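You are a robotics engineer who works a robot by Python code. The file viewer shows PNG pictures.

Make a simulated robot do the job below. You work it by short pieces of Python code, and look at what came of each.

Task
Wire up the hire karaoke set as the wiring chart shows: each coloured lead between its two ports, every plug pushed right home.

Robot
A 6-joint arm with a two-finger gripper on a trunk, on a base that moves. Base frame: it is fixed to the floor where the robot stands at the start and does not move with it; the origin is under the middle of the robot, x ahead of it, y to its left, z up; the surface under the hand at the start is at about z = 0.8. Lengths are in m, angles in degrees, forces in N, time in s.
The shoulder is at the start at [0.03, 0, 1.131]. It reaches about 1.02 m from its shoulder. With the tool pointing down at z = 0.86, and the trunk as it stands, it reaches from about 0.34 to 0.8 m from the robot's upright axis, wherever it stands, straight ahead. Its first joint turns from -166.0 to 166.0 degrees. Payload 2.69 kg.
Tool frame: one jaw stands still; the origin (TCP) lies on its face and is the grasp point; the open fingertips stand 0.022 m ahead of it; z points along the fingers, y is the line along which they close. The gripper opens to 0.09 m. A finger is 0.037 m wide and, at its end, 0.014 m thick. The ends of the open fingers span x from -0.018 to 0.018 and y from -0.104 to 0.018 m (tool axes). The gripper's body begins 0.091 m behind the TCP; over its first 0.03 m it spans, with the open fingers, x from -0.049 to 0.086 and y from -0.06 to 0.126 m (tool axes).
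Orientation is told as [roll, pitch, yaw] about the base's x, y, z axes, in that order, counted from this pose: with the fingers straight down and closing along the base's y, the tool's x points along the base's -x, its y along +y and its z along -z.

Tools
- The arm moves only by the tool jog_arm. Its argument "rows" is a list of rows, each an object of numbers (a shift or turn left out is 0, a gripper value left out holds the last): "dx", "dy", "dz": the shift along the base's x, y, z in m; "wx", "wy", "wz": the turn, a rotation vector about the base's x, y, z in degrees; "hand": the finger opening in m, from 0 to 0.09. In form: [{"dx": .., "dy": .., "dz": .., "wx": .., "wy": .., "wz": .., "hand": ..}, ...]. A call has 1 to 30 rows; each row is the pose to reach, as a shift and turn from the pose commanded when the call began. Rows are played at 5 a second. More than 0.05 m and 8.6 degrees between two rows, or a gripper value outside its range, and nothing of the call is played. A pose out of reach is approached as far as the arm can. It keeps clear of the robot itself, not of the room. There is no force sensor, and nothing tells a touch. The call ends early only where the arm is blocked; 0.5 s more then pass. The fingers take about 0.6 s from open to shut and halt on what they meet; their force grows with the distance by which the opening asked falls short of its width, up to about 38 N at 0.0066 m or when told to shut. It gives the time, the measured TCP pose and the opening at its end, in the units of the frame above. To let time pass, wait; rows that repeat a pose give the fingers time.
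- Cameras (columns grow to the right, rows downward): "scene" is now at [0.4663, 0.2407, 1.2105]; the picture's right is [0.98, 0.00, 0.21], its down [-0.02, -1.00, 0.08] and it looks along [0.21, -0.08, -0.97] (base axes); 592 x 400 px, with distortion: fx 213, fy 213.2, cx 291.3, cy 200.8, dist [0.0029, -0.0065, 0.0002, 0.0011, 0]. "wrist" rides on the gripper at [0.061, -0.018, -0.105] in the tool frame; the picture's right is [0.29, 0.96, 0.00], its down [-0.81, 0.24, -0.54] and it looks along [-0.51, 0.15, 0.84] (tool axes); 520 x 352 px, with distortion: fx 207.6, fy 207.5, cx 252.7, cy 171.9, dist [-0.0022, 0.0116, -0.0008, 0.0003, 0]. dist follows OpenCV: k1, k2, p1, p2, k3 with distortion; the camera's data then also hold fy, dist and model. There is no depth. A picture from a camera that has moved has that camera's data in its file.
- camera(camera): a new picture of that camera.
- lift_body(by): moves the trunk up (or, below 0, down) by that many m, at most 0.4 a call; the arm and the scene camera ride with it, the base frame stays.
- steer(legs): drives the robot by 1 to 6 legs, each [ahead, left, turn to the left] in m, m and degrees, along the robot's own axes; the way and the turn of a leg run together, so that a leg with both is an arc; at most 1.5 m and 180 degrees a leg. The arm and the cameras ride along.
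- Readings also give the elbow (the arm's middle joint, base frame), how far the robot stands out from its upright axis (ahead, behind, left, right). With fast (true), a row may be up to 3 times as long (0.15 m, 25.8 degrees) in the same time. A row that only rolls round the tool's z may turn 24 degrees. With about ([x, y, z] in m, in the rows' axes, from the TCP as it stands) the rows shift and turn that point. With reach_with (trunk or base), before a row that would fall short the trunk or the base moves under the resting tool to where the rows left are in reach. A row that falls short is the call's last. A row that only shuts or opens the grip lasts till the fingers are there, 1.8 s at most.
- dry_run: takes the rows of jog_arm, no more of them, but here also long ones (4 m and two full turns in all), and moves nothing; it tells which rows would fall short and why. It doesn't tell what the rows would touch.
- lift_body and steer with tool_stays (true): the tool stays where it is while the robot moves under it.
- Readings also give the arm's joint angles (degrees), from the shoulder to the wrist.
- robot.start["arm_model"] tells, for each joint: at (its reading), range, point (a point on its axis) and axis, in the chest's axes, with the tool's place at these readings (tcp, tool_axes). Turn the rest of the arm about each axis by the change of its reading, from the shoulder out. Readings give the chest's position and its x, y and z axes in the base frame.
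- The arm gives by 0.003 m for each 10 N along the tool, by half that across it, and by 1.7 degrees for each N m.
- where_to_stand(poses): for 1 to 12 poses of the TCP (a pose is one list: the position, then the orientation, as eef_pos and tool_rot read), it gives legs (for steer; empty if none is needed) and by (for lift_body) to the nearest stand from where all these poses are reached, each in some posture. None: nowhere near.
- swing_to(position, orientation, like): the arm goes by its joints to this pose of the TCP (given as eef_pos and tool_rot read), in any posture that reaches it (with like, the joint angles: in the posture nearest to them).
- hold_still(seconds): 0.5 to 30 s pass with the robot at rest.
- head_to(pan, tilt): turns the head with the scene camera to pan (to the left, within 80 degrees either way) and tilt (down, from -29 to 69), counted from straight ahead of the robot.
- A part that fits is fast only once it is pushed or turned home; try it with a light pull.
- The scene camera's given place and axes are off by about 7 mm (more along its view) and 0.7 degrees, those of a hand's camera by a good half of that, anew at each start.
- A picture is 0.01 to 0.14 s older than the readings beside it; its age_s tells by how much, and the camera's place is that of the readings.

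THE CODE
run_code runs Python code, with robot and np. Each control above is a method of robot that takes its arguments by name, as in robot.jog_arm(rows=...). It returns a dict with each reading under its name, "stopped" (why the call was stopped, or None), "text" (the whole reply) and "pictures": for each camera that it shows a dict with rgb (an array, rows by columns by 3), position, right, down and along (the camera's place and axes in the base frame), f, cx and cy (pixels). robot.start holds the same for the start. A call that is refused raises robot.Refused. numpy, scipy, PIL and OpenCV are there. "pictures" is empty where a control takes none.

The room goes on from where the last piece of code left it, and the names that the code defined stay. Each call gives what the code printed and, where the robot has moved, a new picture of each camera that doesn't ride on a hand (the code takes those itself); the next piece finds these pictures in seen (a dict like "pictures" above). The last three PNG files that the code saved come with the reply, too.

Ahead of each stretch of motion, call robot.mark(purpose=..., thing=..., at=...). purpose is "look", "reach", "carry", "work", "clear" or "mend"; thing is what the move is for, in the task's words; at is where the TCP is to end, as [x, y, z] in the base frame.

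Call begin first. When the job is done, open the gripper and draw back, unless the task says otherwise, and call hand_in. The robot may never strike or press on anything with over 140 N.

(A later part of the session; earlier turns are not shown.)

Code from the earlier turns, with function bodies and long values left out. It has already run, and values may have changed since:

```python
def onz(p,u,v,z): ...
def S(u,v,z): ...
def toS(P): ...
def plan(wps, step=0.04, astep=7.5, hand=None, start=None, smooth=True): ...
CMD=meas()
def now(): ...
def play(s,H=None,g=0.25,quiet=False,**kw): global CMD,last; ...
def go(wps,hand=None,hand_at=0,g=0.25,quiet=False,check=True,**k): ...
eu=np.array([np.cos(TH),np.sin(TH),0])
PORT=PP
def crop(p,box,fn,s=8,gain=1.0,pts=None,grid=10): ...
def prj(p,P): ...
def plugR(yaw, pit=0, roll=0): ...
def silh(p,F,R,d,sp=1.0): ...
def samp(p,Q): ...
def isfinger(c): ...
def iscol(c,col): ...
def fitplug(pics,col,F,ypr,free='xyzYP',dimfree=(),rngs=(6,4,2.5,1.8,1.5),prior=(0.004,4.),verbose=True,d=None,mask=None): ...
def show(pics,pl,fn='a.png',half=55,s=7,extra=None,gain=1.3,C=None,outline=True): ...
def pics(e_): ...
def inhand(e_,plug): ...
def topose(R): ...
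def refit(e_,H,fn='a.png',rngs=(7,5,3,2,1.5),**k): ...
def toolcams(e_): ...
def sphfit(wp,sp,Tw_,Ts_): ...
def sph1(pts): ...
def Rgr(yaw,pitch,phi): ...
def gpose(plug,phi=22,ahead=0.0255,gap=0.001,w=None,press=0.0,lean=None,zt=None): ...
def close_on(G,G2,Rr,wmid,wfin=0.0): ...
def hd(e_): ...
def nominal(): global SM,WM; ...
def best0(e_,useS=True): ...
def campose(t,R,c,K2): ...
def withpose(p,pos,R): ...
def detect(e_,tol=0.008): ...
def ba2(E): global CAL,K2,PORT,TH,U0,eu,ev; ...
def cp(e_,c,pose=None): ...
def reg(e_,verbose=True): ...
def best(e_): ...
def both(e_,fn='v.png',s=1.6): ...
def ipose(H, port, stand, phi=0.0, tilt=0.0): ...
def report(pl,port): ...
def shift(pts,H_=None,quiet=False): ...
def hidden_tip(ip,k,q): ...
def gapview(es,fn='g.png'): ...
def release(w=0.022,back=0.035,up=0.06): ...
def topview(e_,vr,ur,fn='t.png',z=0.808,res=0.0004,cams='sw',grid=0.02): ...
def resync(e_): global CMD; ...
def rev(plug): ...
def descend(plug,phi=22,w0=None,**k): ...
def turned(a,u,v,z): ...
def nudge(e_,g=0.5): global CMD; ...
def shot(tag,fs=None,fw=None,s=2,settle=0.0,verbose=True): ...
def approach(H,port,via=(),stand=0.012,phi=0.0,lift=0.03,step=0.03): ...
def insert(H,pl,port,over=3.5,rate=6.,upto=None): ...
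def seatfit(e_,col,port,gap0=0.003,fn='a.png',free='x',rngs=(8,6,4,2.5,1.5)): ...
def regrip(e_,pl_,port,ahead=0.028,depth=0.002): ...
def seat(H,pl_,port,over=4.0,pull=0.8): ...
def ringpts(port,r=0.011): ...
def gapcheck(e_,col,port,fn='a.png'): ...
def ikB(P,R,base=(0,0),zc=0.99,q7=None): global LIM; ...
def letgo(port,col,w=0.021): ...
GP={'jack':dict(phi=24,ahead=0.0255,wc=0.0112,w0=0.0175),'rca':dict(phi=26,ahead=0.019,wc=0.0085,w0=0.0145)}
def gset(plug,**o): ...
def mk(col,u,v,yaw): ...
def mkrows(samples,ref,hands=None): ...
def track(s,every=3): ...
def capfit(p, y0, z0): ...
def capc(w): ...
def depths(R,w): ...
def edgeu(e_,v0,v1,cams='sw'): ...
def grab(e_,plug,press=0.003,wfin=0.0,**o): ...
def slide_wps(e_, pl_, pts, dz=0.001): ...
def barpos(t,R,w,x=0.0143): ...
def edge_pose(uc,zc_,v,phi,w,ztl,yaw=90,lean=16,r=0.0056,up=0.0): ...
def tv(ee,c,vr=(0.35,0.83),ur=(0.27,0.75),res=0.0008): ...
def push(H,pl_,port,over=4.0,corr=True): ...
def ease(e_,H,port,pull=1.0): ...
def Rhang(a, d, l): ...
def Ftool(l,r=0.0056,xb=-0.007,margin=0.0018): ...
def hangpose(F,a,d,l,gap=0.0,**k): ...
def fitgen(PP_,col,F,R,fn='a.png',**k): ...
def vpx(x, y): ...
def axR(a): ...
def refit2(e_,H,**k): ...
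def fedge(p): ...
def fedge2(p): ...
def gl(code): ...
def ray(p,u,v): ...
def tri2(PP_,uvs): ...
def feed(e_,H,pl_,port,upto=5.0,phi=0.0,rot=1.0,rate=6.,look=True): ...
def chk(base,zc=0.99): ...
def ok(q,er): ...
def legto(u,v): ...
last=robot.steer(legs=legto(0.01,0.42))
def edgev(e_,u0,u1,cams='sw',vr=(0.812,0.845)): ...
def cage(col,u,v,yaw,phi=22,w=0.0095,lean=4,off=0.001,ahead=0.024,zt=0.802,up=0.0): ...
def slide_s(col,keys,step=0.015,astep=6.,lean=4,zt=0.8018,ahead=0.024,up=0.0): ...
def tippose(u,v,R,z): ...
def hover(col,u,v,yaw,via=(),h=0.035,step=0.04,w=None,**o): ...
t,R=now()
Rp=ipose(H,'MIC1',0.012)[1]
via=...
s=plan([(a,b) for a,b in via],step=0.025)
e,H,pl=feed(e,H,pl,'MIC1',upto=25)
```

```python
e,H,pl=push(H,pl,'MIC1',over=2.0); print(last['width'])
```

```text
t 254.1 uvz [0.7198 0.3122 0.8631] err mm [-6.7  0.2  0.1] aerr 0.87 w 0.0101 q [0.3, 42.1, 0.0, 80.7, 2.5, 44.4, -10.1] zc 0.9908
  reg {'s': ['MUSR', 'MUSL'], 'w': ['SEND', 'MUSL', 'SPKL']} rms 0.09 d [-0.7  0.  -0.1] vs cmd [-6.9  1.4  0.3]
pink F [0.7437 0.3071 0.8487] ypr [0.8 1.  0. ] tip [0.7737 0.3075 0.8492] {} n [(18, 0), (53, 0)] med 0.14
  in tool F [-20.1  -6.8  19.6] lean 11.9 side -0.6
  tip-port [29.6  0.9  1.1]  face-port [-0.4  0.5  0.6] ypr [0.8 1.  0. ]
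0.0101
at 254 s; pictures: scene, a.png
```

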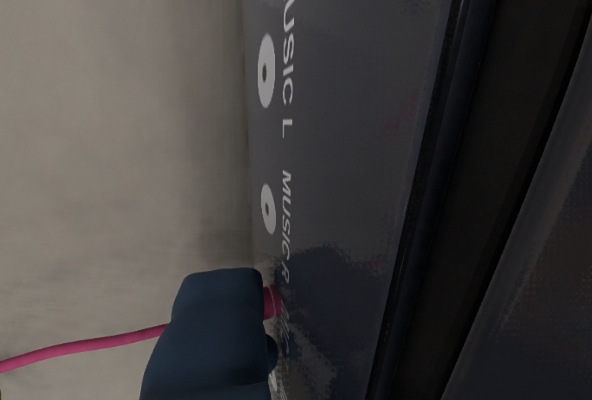

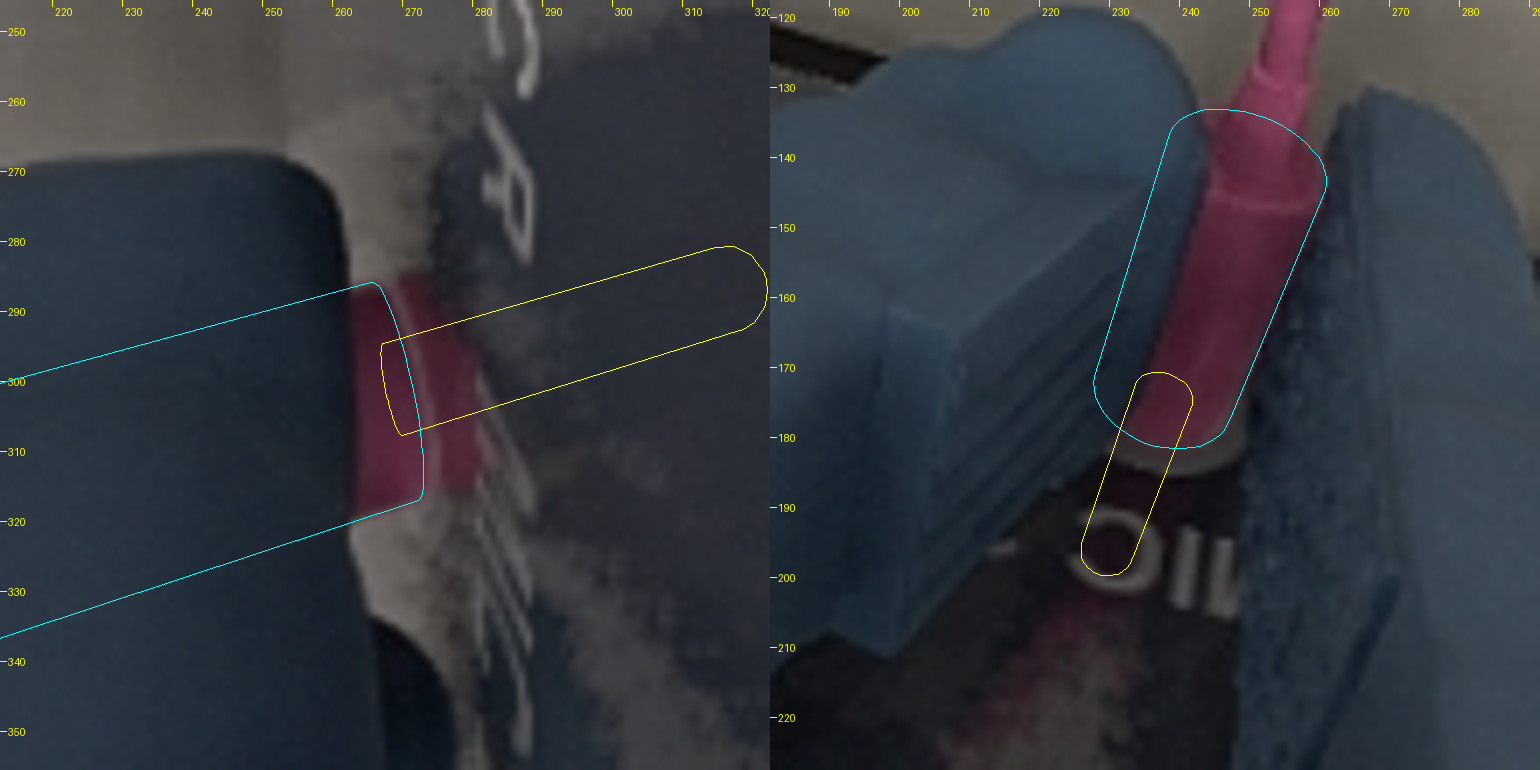

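```python
shift([(2,0,0),(2,0,0)])
e=shot('pink pushed2'); H,pl=refit(e,H,None,rngs=(3,2,1.5),mask=hidden_tip,prior=(0.003,1.),verbose=False); report(pl,'MIC1')
e,H,pl=ease(e,H,'MIC1',1.2); print(last['width'])
```

```text
t 255.1 uvz [0.7198 0.3123 0.8631] err mm [-8.7  0.3  0.1] aerr 0.97 w 0.0101 q [0.2, 42.2, 0.0, 80.5, 2.4, 44.6, -9.9] zc 0.9909
  reg {'s': ['MUSR', 'MUSL'], 'w': ['SEND', 'MUSL', 'SPKL']} rms 0.10 d [-0.7  0.1 -0.1] vs cmd [-8.9  1.5  0.4]
  in tool F [-20.1  -6.8  19.6] lean 11.8 side -0.5
  tip-port [29.6  1.   1.1]  face-port [-0.4  0.5  0.6] ypr [0.9 1.  0. ]
t 255.8 uvz [0.7195 0.3122 0.8629] err mm [ 1.1  0.3 -0.1] aerr 0.48 w 0.0101 q [0.3, 41.2, 0.0, 82.1, 2.6, 43.1, -10.2] zc 0.9905
  reg {'s': ['MUSR', 'MUSL'], 'w': ['SEND', 'MUSL', 'SPKL']} rms 0.12 d [-0.1  0.2  0.3] vs cmd [1.  1.4 0. ]
pink F [0.7437 0.3071 0.8486] ypr [1.  1.8 0. ] tip [0.7737 0.3076 0.8496] {} n [(18, 0), (53, 0)] med 0.16
  in tool F [-20.1  -6.8  19.6] lean 11.8 side -0.5
  tip-port [29.5  1.   1.5]  face-port [-0.4  0.5  0.5] ypr [1.  1.8 0. ]
0.0101
at 256 s; pictures: scene, a.png
```

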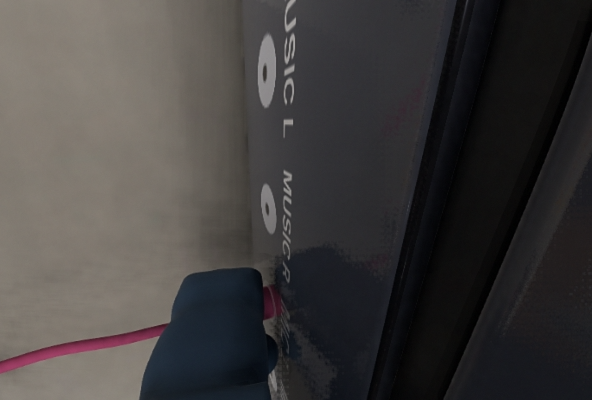

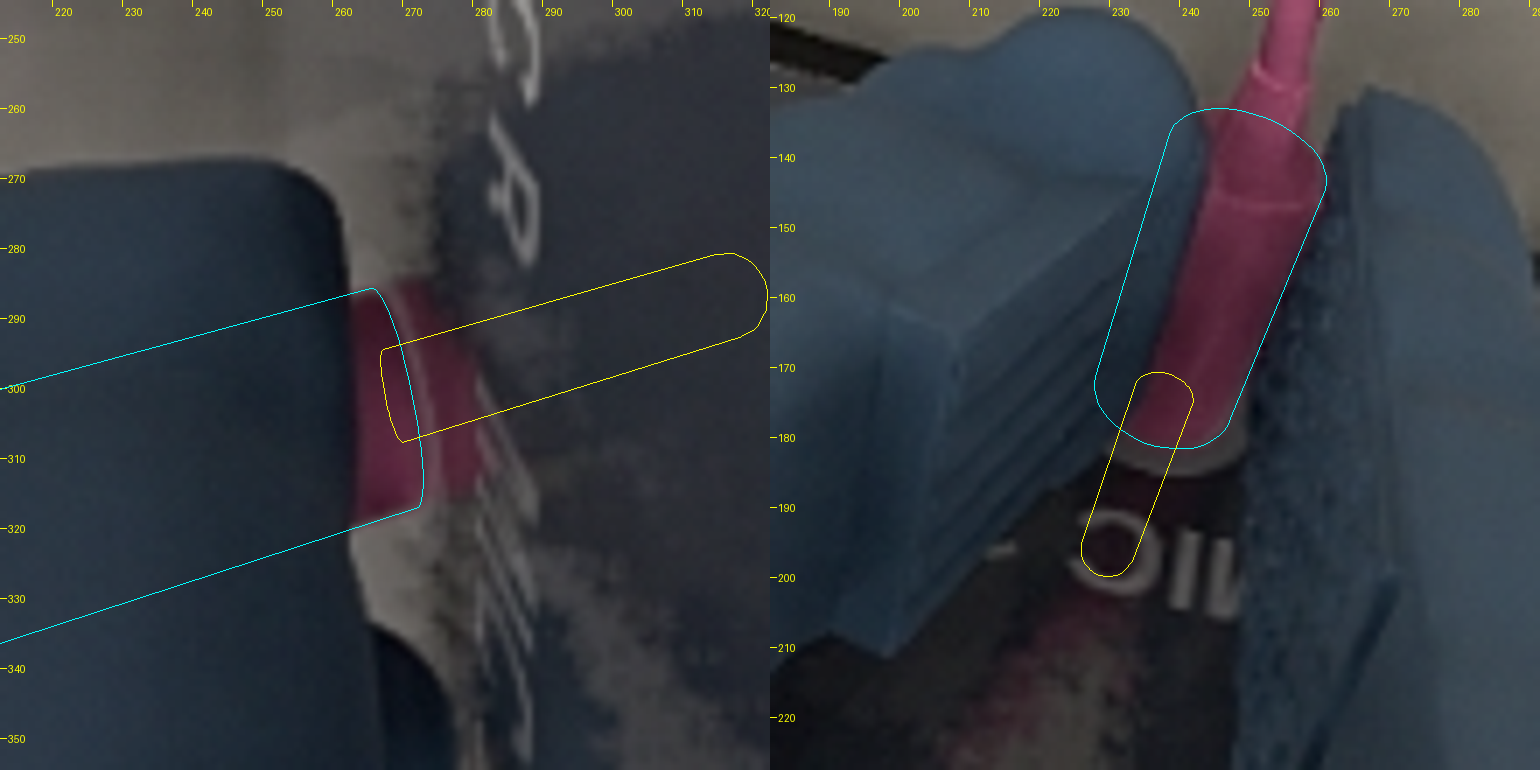

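```python
GP['jack'].update(lean=16)
letgo('MIC1','pink',0.021)
t,R=now()
robot.mark(purpose='reach',thing='black lead, first plug',at=S(0.395,-0.10,0.825).tolist())
pb=gset(mk('black',0.397,-0.123,-83))
wps=[(t+S(-0.04,0.0,0.05),R),(S(0.50,0.20,1.00),Rgr(-25,8,5))]
track(plan(wps+[(S(0.40,0.0,0.93),Rgr(-65,10,15)),(pb[0]+pb[3]*0.035,pb[2])]),2)
go(wps,g=0.25)
e=shot('pink1 left',settle=0.2); both(e)
topview(e,(0.5,0.0),(0.76,0.2),res=0.0007,grid=0.05)
```

```text
0 [0.695 0.313 0.899] [  1.  36.   0.  86.   3.  44. -11.] 0.0
2 [0.642 0.296 0.943] [ 3. 27.  0. 94.  3. 46. -9.] 0.0
4 [0.582 0.255 0.967] [  8.  20.   0. 101.   5.  48.  -6.] 0.0
6 [0.523 0.215 0.991] [ 15.  14.   0. 106.   6.  52.  -3.] 0.0
8 [0.48  0.159 0.986] [ 24.  12.   0. 110.   8.  49.  -1.] 0.0
10 [0.447 0.094 0.963] [ 33.  13.   0. 112.  13.  44.  -1.] 0.0
12 [0.414 0.029 0.94 ] [ 42.  16.   0. 112.  17.  40.  -0.] 0.0
14 [ 0.393 -0.034  0.906] [ 49.  21.   0. 112.  26.  32.  -2.] 0.0
16 [ 0.382 -0.089  0.869] [ 53.  27.   0. 112.  41.  23. -11.] 0.0
17 [ 0.38  -0.099  0.861] [ 54.  28.   0. 111.  45.  21. -14.] 0.0
t 260.4 uvz [0.4981 0.2011 0.9989] err mm [-1.9  1.1 -1.1] aerr 0.45 w 0.0214 q [17.6, 11.6, 0.0, 107.1, 6.2, 53.6, -2.1] zc 0.9914
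  reg {'s': ['SEND', 'MIC2', 'EIN'], 'w': ['MUSR', 'MUSL', 'SPKL', 'LIN', 'OUTL', 'PVID', 'PPAD']} rms 0.07 d [ 0.4 -0.9  0.3] vs cmd [-0.4  0.8 -0.3]
at 260 s; pictures: scene, v.png, t.png
```

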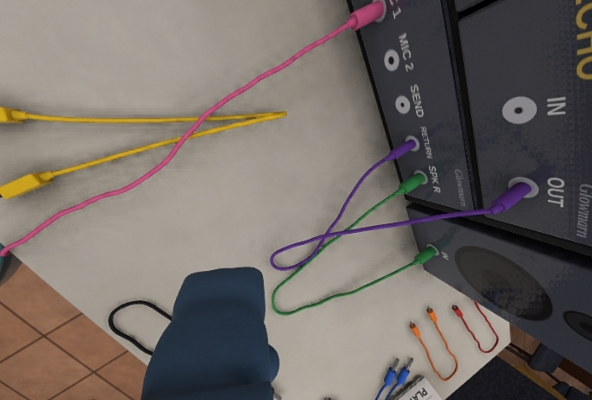

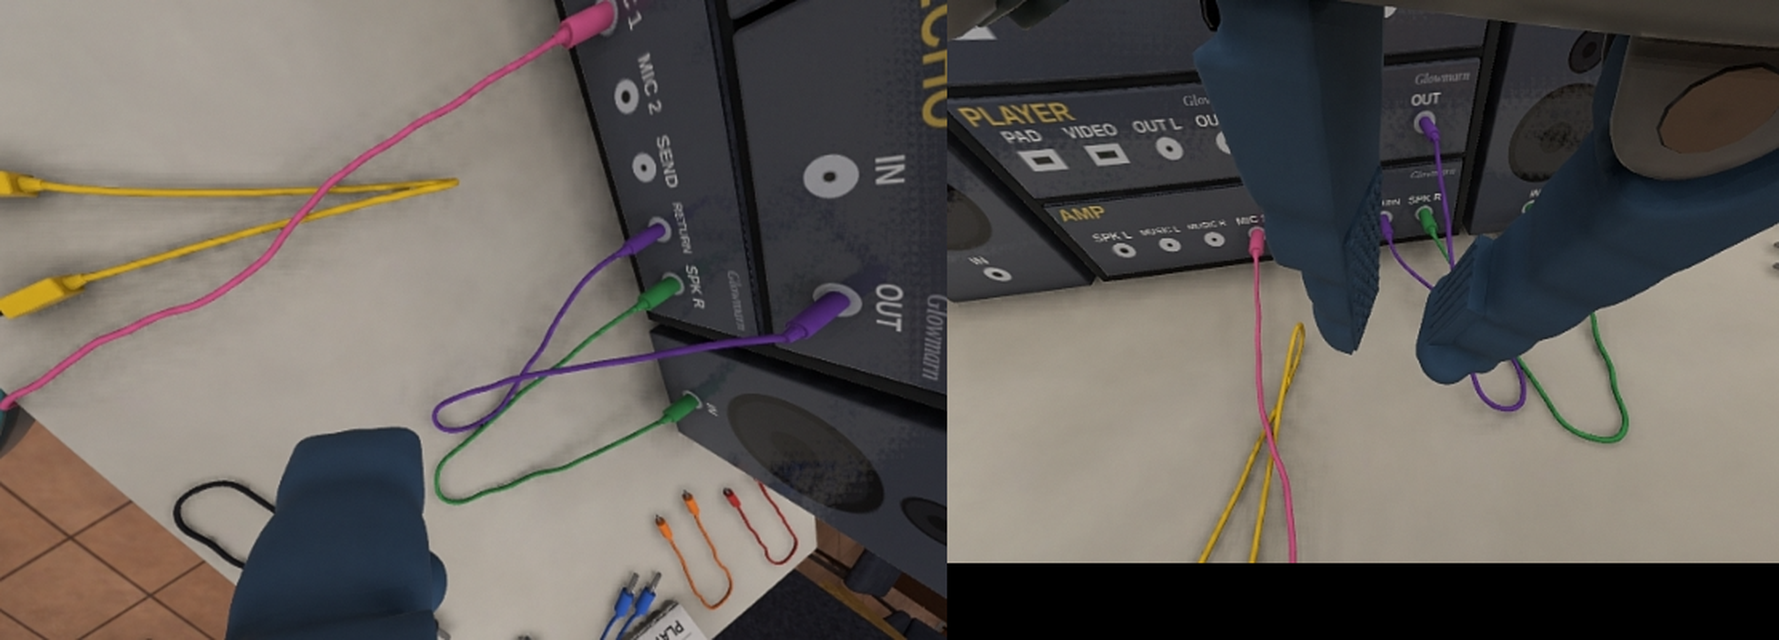

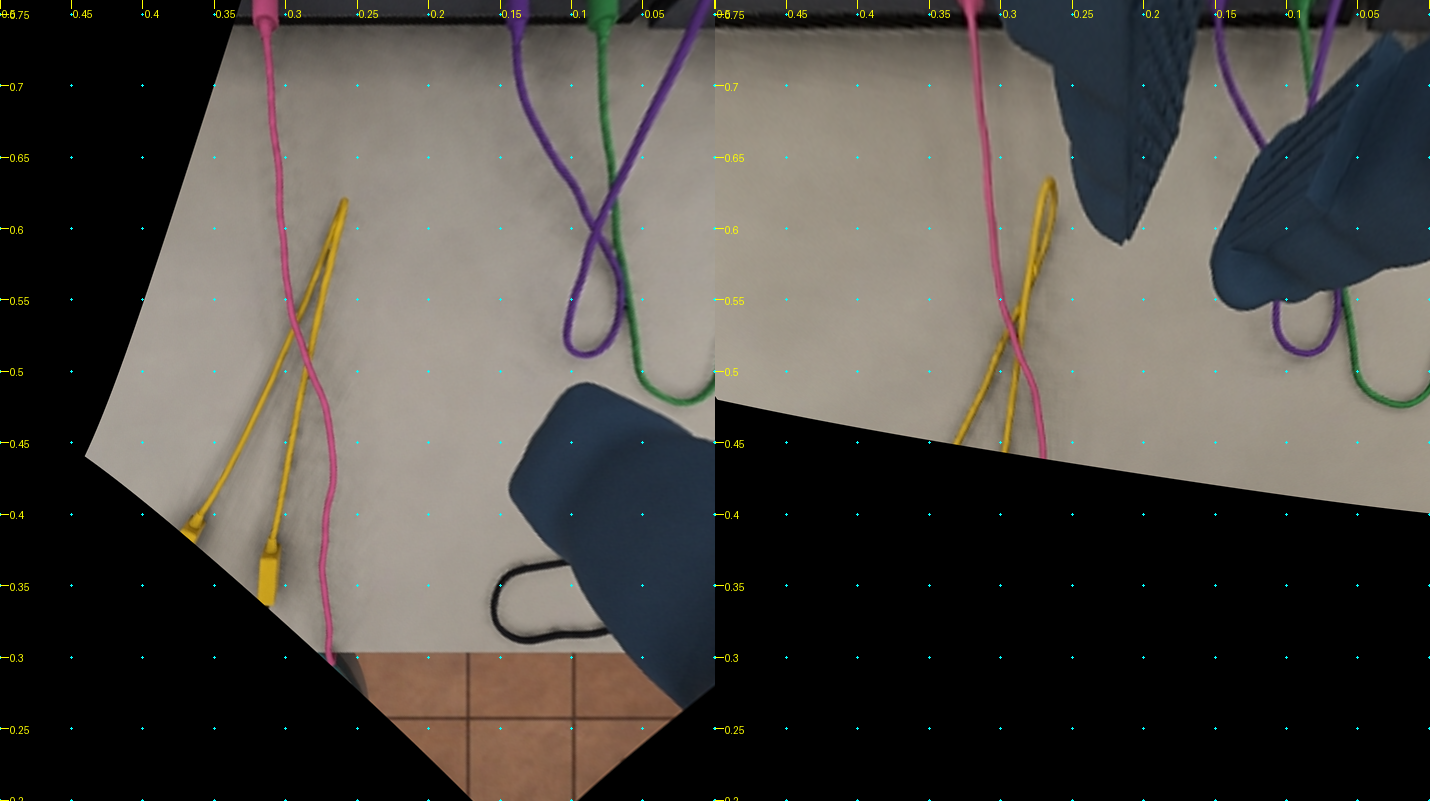

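```python
e,pl=hover('black',0.397,-0.123,-83,via=[(S(0.41,0.02,0.94),Rgr(-62,12,15))])
```

```text
t 263.3 uvz [ 0.3783 -0.1011  0.8623] err mm [-1.3 -1.6  1. ] aerr 0.37 w 0.0171 q [54.0, 27.8, 0.0, 111.3, 43.3, 22.0, -12.5] zc 0.991
  reg {'s': [], 'w': []} rms 0.00 d [0. 0. 0.] vs cmd [-1.2 -1.3  1.2]
black F [ 0.3941 -0.1201  0.808 ] ypr [-81.5   0.    0. ] tip [ 0.3985 -0.1498  0.808 ] {} n [(63, 87), (92, 44)] med 0.11
at 263 s; pictures: scene, v.png, a.png
```

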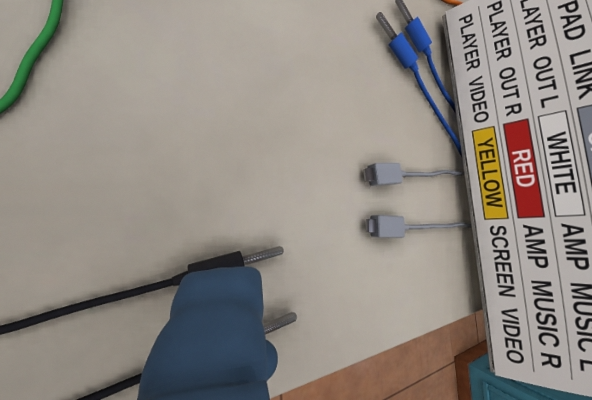

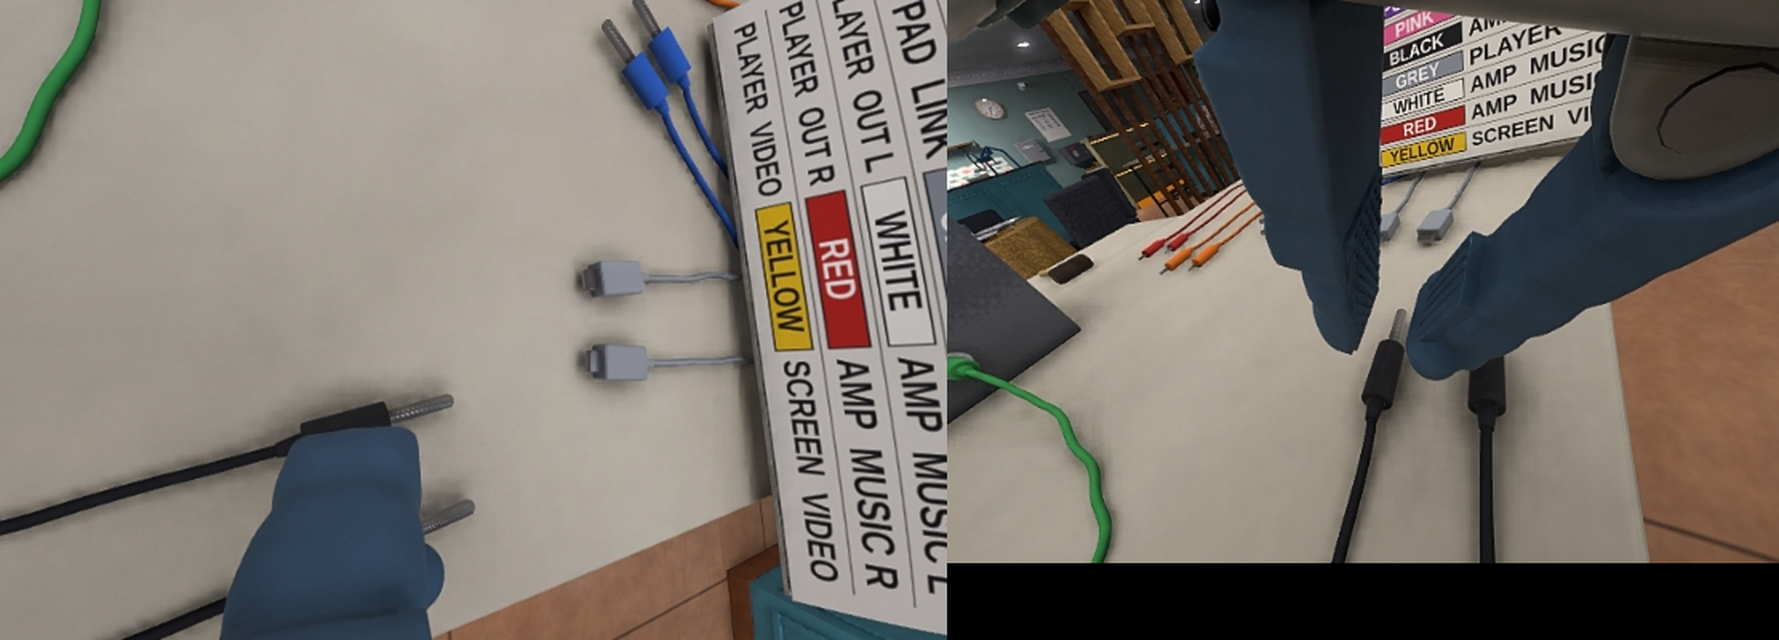

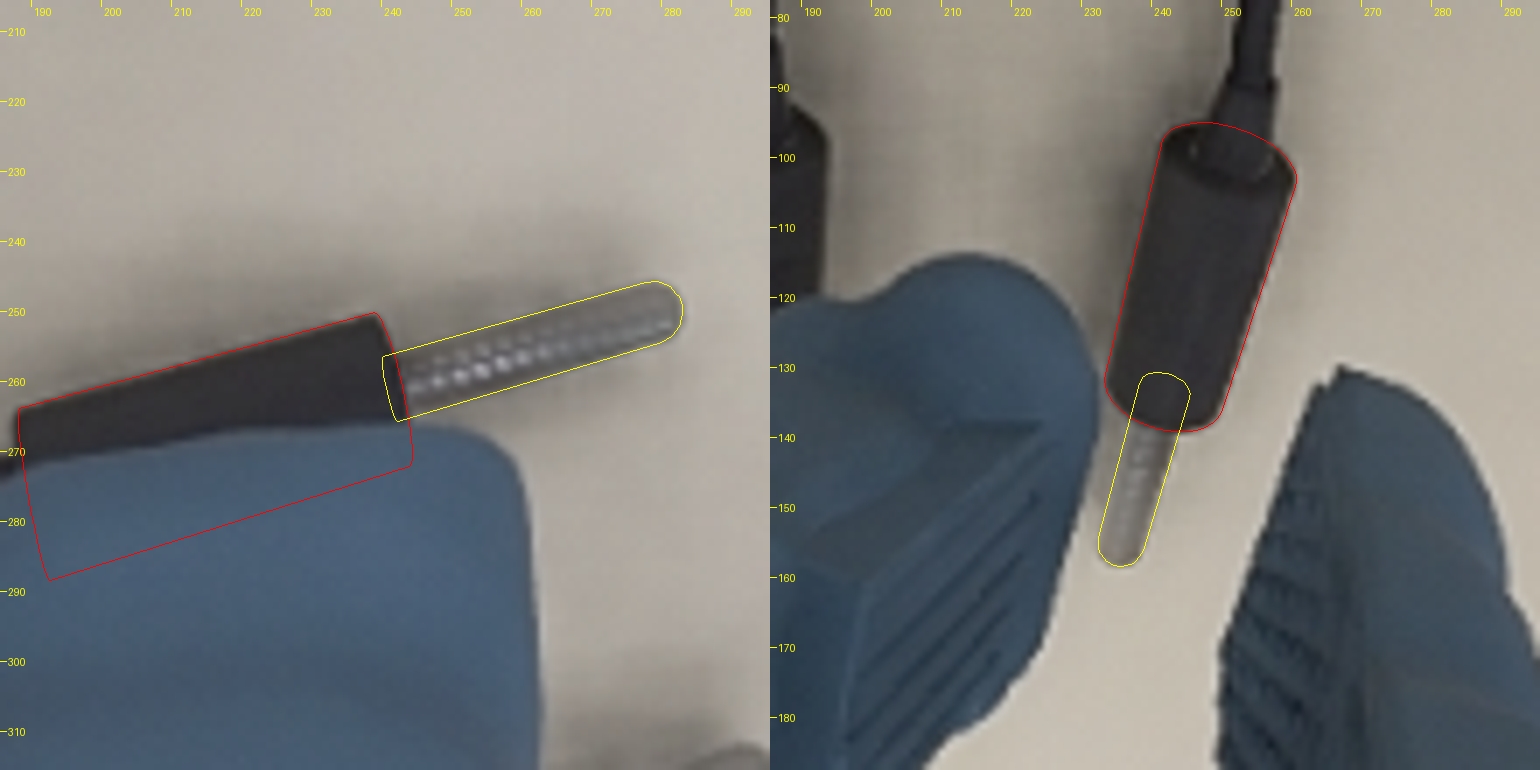

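```python
import inspect, time
print({k:np.round(toS(v),4) if np.shape(v)==(3,) else v for k,v in PORT.items()})
print(last['text'] if 'text' in last else '')
```

```text
{'SPKR': array([0.7443, 0.1069, 0.8479]), 'RET': array([0.7443, 0.1569, 0.8479]), 'SEND': array([0.7442, 0.2068, 0.8481]), 'MIC2': array([0.7442, 0.2566, 0.8482]), 'MIC1': array([0.7442, 0.3066, 0.8481]), 'MUSR': array([0.7442, 0.3566, 0.8482]), 'MUSL': array([0.7442, 0.4067, 0.8482]), 'SPKL': array([0.7442, 0.4567, 0.8482]), 'RIN': array([ 0.7441, -0.0332,  0.8362]), 'LIN': array([0.7442, 0.5965, 0.8363]), 'EOUT': array([0.7443, 0.1142, 0.9561]), 'EIN': array([0.7442, 0.1842, 0.9562]), 'OUTR': array([0.7441, 0.3016, 0.9562]), 'OUTL': array([0.7441, 0.3545, 0.9562]), 'PVID': array([0.7441, 0.4085, 0.9562]), 'PPAD': array([0.7441, 0.4615, 0.9562]), 'MICB': array([0.7442, 0.1521, 1.0491]), 'MICA': array([0.7441, 0.2342, 1.0491]), 'SVID': array([0.7442, 0.4416, 1.049 ]), 'LINK': array([0.7442, 0.7567, 0.8361])}
clock: 263.3
eef_pos: [0.3874, -0.0568, 0.8623]
tool_rot: [24.6, -14.5, -82.7]
width: 0.0171
joint angles: [54.0, 27.8, 0.0, 111.3, 43.3, 22.0, -12.5]
elbow: [0.1209, 0.2098, 1.3336]
joints allow a turn about the tool's z of: [180.0, -160.0]
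trunk travel left (down, up): [-0.06, 0.48]
robot x, y, heading: [-0.0442, 0.39, -0.3]
stands out: [0.497, 0.27, 0.27, 0.478]
chest position: [-0.0413, 0.3889, 0.991]
chest axes: [[1.0, -0.0014, -0.002], [0.0014, 1.0, 0.0021], [0.002, -0.0021, 1.0]]
head pan, tilt: [-10.0, 20.0]
at 263 s; pictures: none, as the robot has not moved
```

```python
both(e); show(pics(e),pl,half=55,s=7); print(toS(pl['F']),pl['ypr'])
```

```text
[ 0.3941 -0.1201  0.808 ] [-81.5372   0.       0.    ]
at 263 s; pictures: v.png, a.png
```

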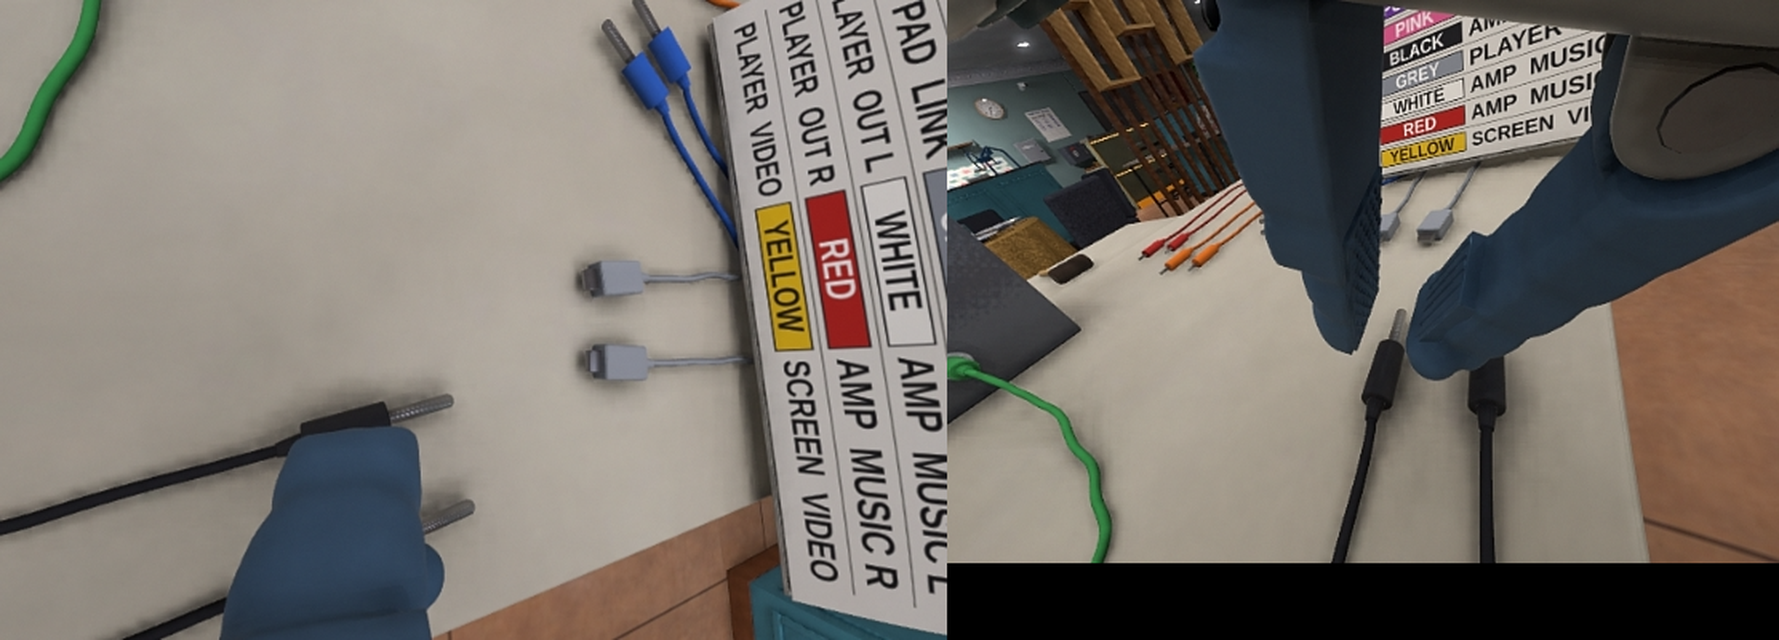

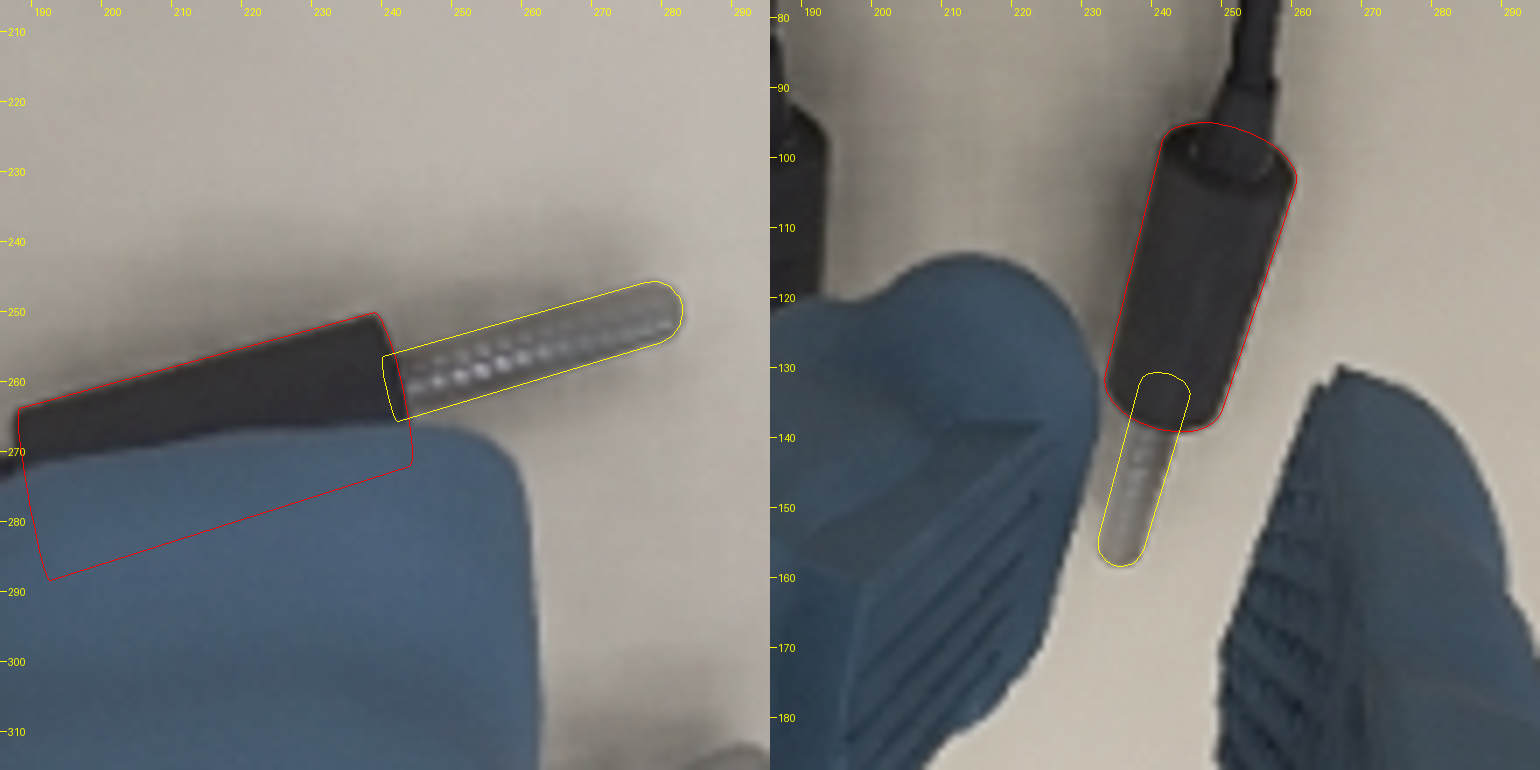

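```python
e,H,pl=grab(e,pl,press=0.003); both(e)
```

```text
t 265.6 uvz [ 0.3895 -0.0953  0.8238] err mm [-0.7 -0.4  1.9] aerr 0.25 w 0.0104 q [52.6, 31.9, 0.0, 112.3, 54.2, 18.2, -23.7] zc 0.9911
  reg {'s': [], 'w': []} rms 0.00 d [0. 0. 0.] vs cmd [-0.5  0.8  2.3]
black F [ 0.3927 -0.1206  0.8076] ypr [-83.6   0.2   0. ] tip [ 0.3961 -0.1504  0.8077] {} n [(36, 78), (48, 39)] med 0.12
  in tool F [-21.4  -7.5  21.7] lean 15.2 side -1.6
  rear [ 8.5 -6.7 13.6] G2 z 0.8249 tcp z 0.8242
at 266 s; pictures: scene, a.png, v.png
```

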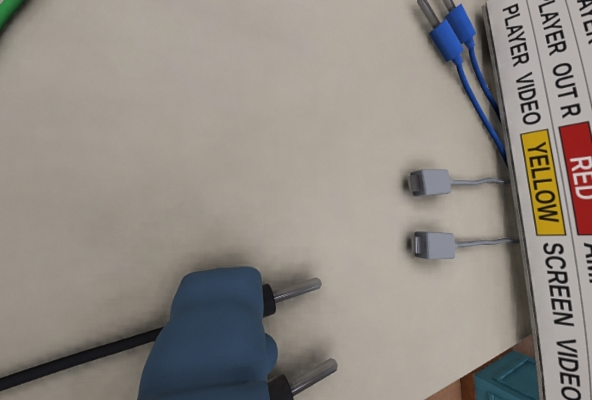

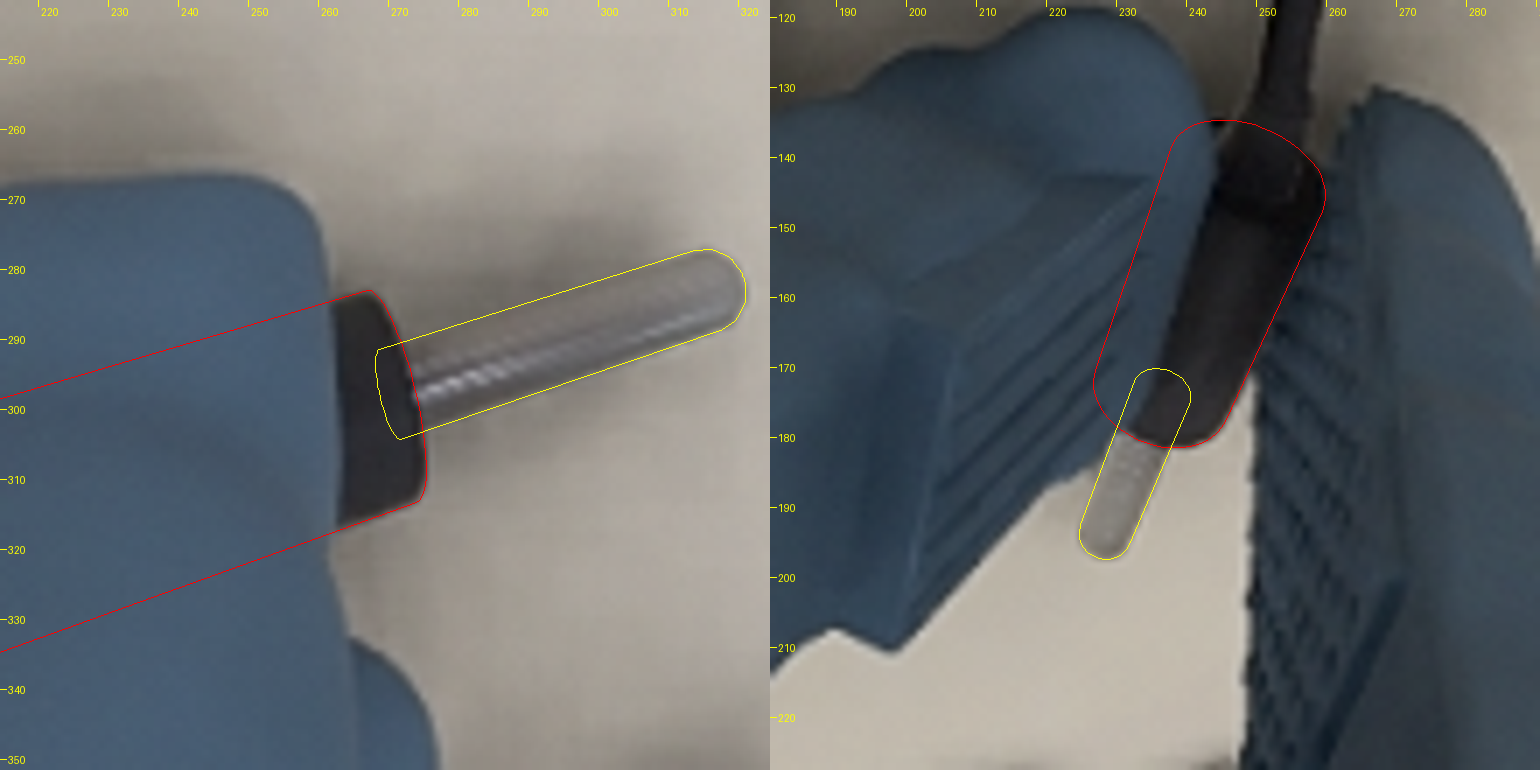

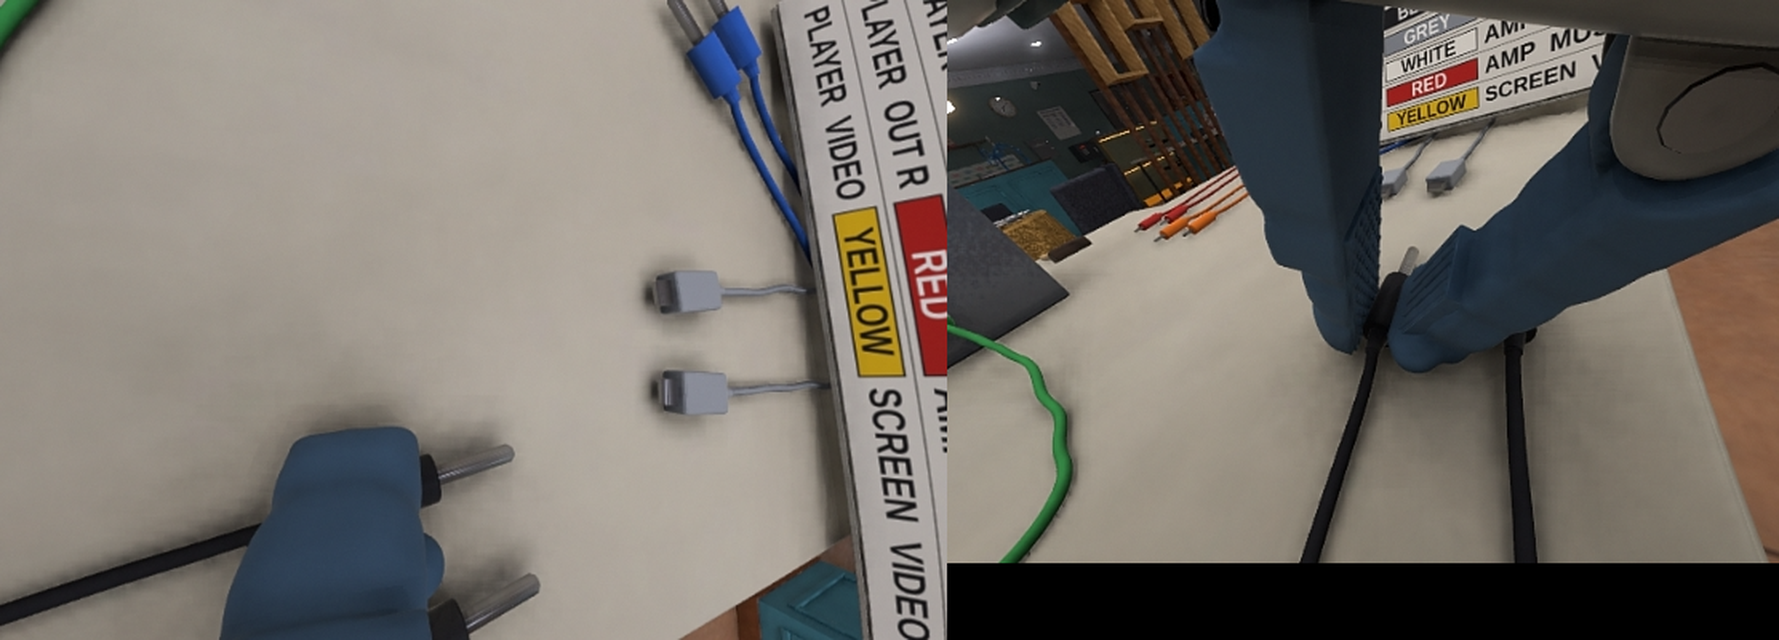

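```python
t,R=now()
wps=[(t+S(0.008,0.004,0.05),R),(S(0.45,-0.06,1.05),Rgr(-62,18,12)),(S(0.47,0.0,1.25),Rgr(-35,22,0)),(S(0.44,0.11,1.39),Rgr(-15,25,-10))]
s=plan(wps,step=0.035); track(s)
print(robot.dry_run(rows=mkrows(s,CMD))['text'][:300])
```

```text
0 [ 0.393 -0.093  0.84 ] [ 52.  31.   0. 111.  49.  20. -18.] 0.0
3 [ 0.417 -0.08   0.937] [ 48.  23.   0. 105.  23.  31.   4.] 0.0
6 [ 0.445 -0.063  1.033] [44. 19.  0. 94. 11. 47.  9.] 0.0
9 [ 0.458 -0.036  1.129] [40. 15.  0. 85.  6. 60.  3.] 0.0
12 [ 0.467 -0.007  1.226] [37. 13.  0. 72.  3. 73. -5.] 0.0
15 [0.457 0.046 1.309] [ 32.   9.   0.  66.   1.  82. -13.] 0.0
18 [0.442 0.103 1.381] [ 28.   5.   0.  58.  -1.  90. -20.] 0.0
19 [0.44 0.11 1.39] [ 27.   5.   0.  57.  -1.  91. -21.] 0.0
every row is in reach
at 266 s; pictures: scene
```

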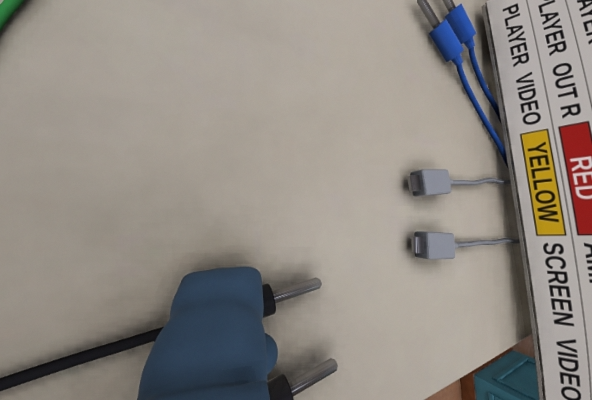

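```python
robot.mark(purpose='carry',thing='black lead to AMP MIC 2',at=ipose(H,'MIC2',0.012)[0].tolist())
play(s,g=0.25)
e=shot('black high',settle=0.3); both(e); H,pl=refit2(e,H,rngs=(4,3,2,1.5))
```

```text
t 270.1 uvz [0.4414 0.1099 1.3895] err mm [ 1.4 -0.1 -0.5] aerr 0.05 w 0.0104 q [27.5, 4.8, 0.0, 57.0, -0.6, 91.3, -21.5] zc 0.9904
  reg {'s': ['SEND', 'MIC2', 'EIN', 'MICB', 'MICA'], 'w': ['MIC2', 'MUSR', 'MUSL', 'SPKL', 'LIN', 'EIN', 'OUTR', 'OUTL', 'PVID', 'MICB', 'MICA']} rms 0.11 d [-1.2 -0.1  0.6] vs cmd [-0.4 -0.2  1. ]
black F [0.465  0.0933 1.3818] axis [ 0.95  -0.259  0.176]
  in tool F [-21.4  -7.7  21.6] lean 15.1 side -1.9
at 271 s; pictures: scene, v.png, a.png
```

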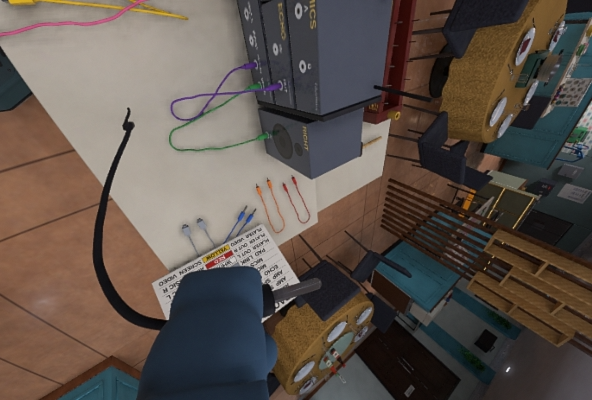

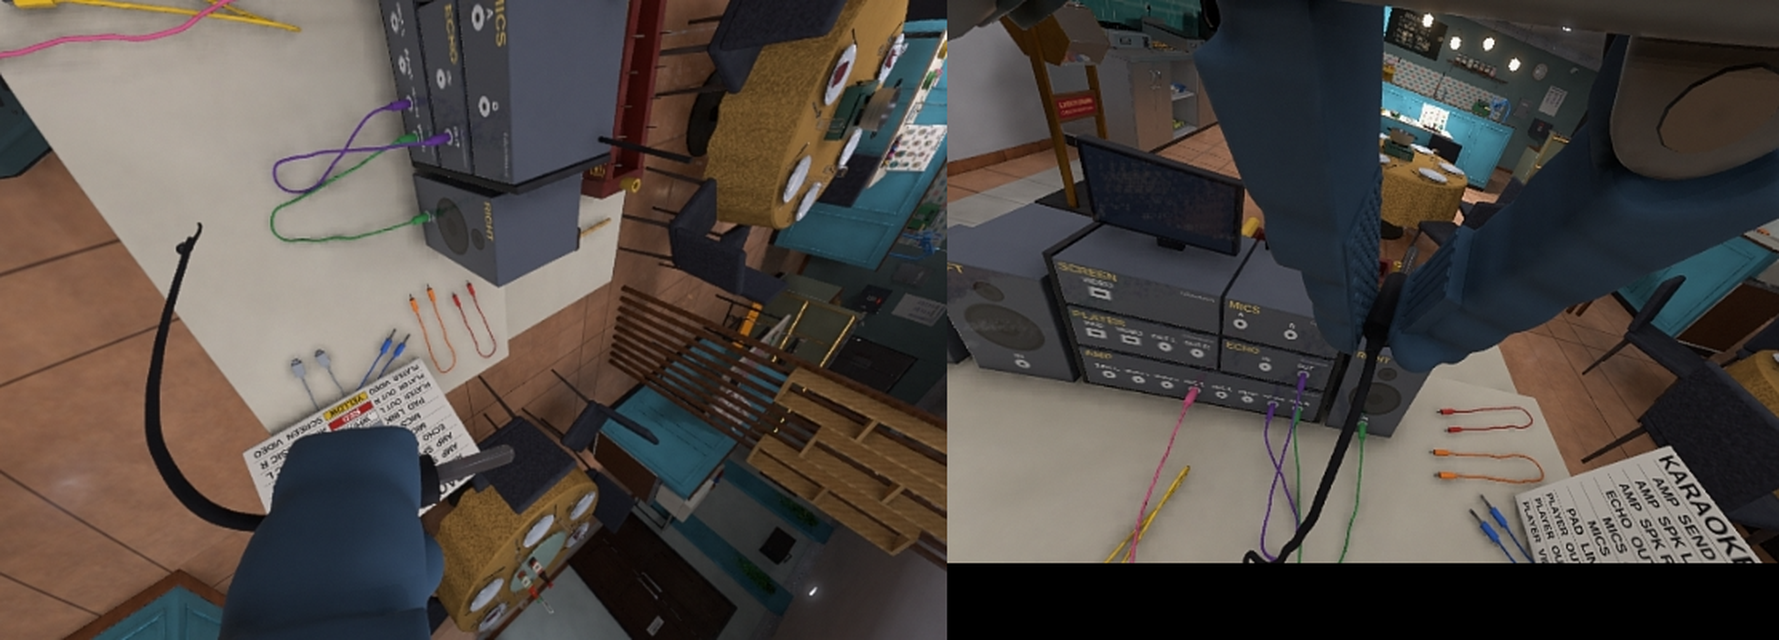

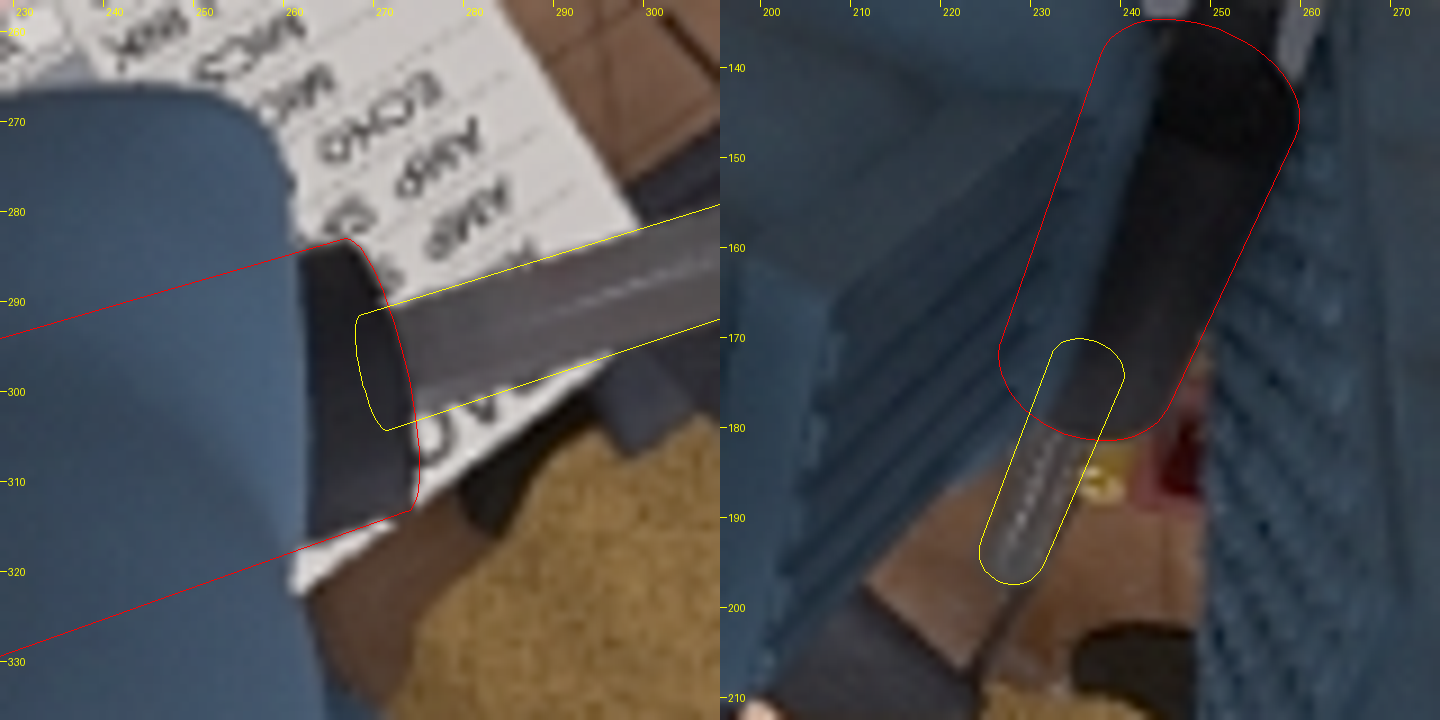

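```python
ps,pw=pics(e)
for z in (0.80,0.83,0.86): print(z,toS(onz(ps,*vpx(186,246),z)).round(3))
crop(e['s'],(95,95,155,165),'a.png',s=10,gain=1.5)
P,Ri=ipose(H,'MIC2',0.012)
wps=[(S(0.36,0.17,1.39),Rgr(-10,22,-8)),(S(0.315,0.19,1.35),Rgr(-5,18,-4)),(S(0.32,0.195,1.25),Rgr(0,16,0)),(S(0.42,0.21,1.13),Ri),(S(0.58,0.245,0.96),Ri),(P-eu*0.025+S(0,0,0.004),Ri),(P,Ri)]
s=plan(wps,step=0.03); track(s); print(len(s))
```

```text
0.8 [0.358 0.031 0.8  ]
0.83 [0.363 0.038 0.83 ]
0.86 [0.367 0.046 0.86 ]
0 [0.428 0.12  1.39 ] [ 27.   3.   0.  59.  -0.  92. -22.] 0.0
3 [0.359 0.169 1.385] [ 29.  -7.   0.  70.   3.  94. -26.] 0.0
6 [0.316 0.191 1.324] [ 33. -14.   0.  86.   8.  93. -35.] 0.0
9 [0.329 0.196 1.241] [ 33. -15.   0.  99.  10.  83. -40.] 0.0
12 [0.383 0.204 1.174] [ 26. -10.   0. 105.   9.  72. -36.] 0.0
15 [0.44  0.214 1.109] [ 20.  -3.   0. 108.   8.  62. -32.] 0.0
18 [0.499 0.227 1.047] [ 15.   6.   0. 108.   7.  53. -28.] 0.0
21 [0.557 0.24  0.984] [ 11.  15.   0. 105.   7.  45. -24.] 0.0
24 [0.612 0.253 0.918] [  8.  26.   0. 101.   7.  39. -21.] 0.0
27 [0.666 0.263 0.865] [  6.  36.   0.  93.   6.  37. -19.] 0.0
28 [0.676 0.263 0.863] [  6.  37.   0.  91.   6.  38. -18.] 0.0
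29
at 271 s; pictures: a.png
```

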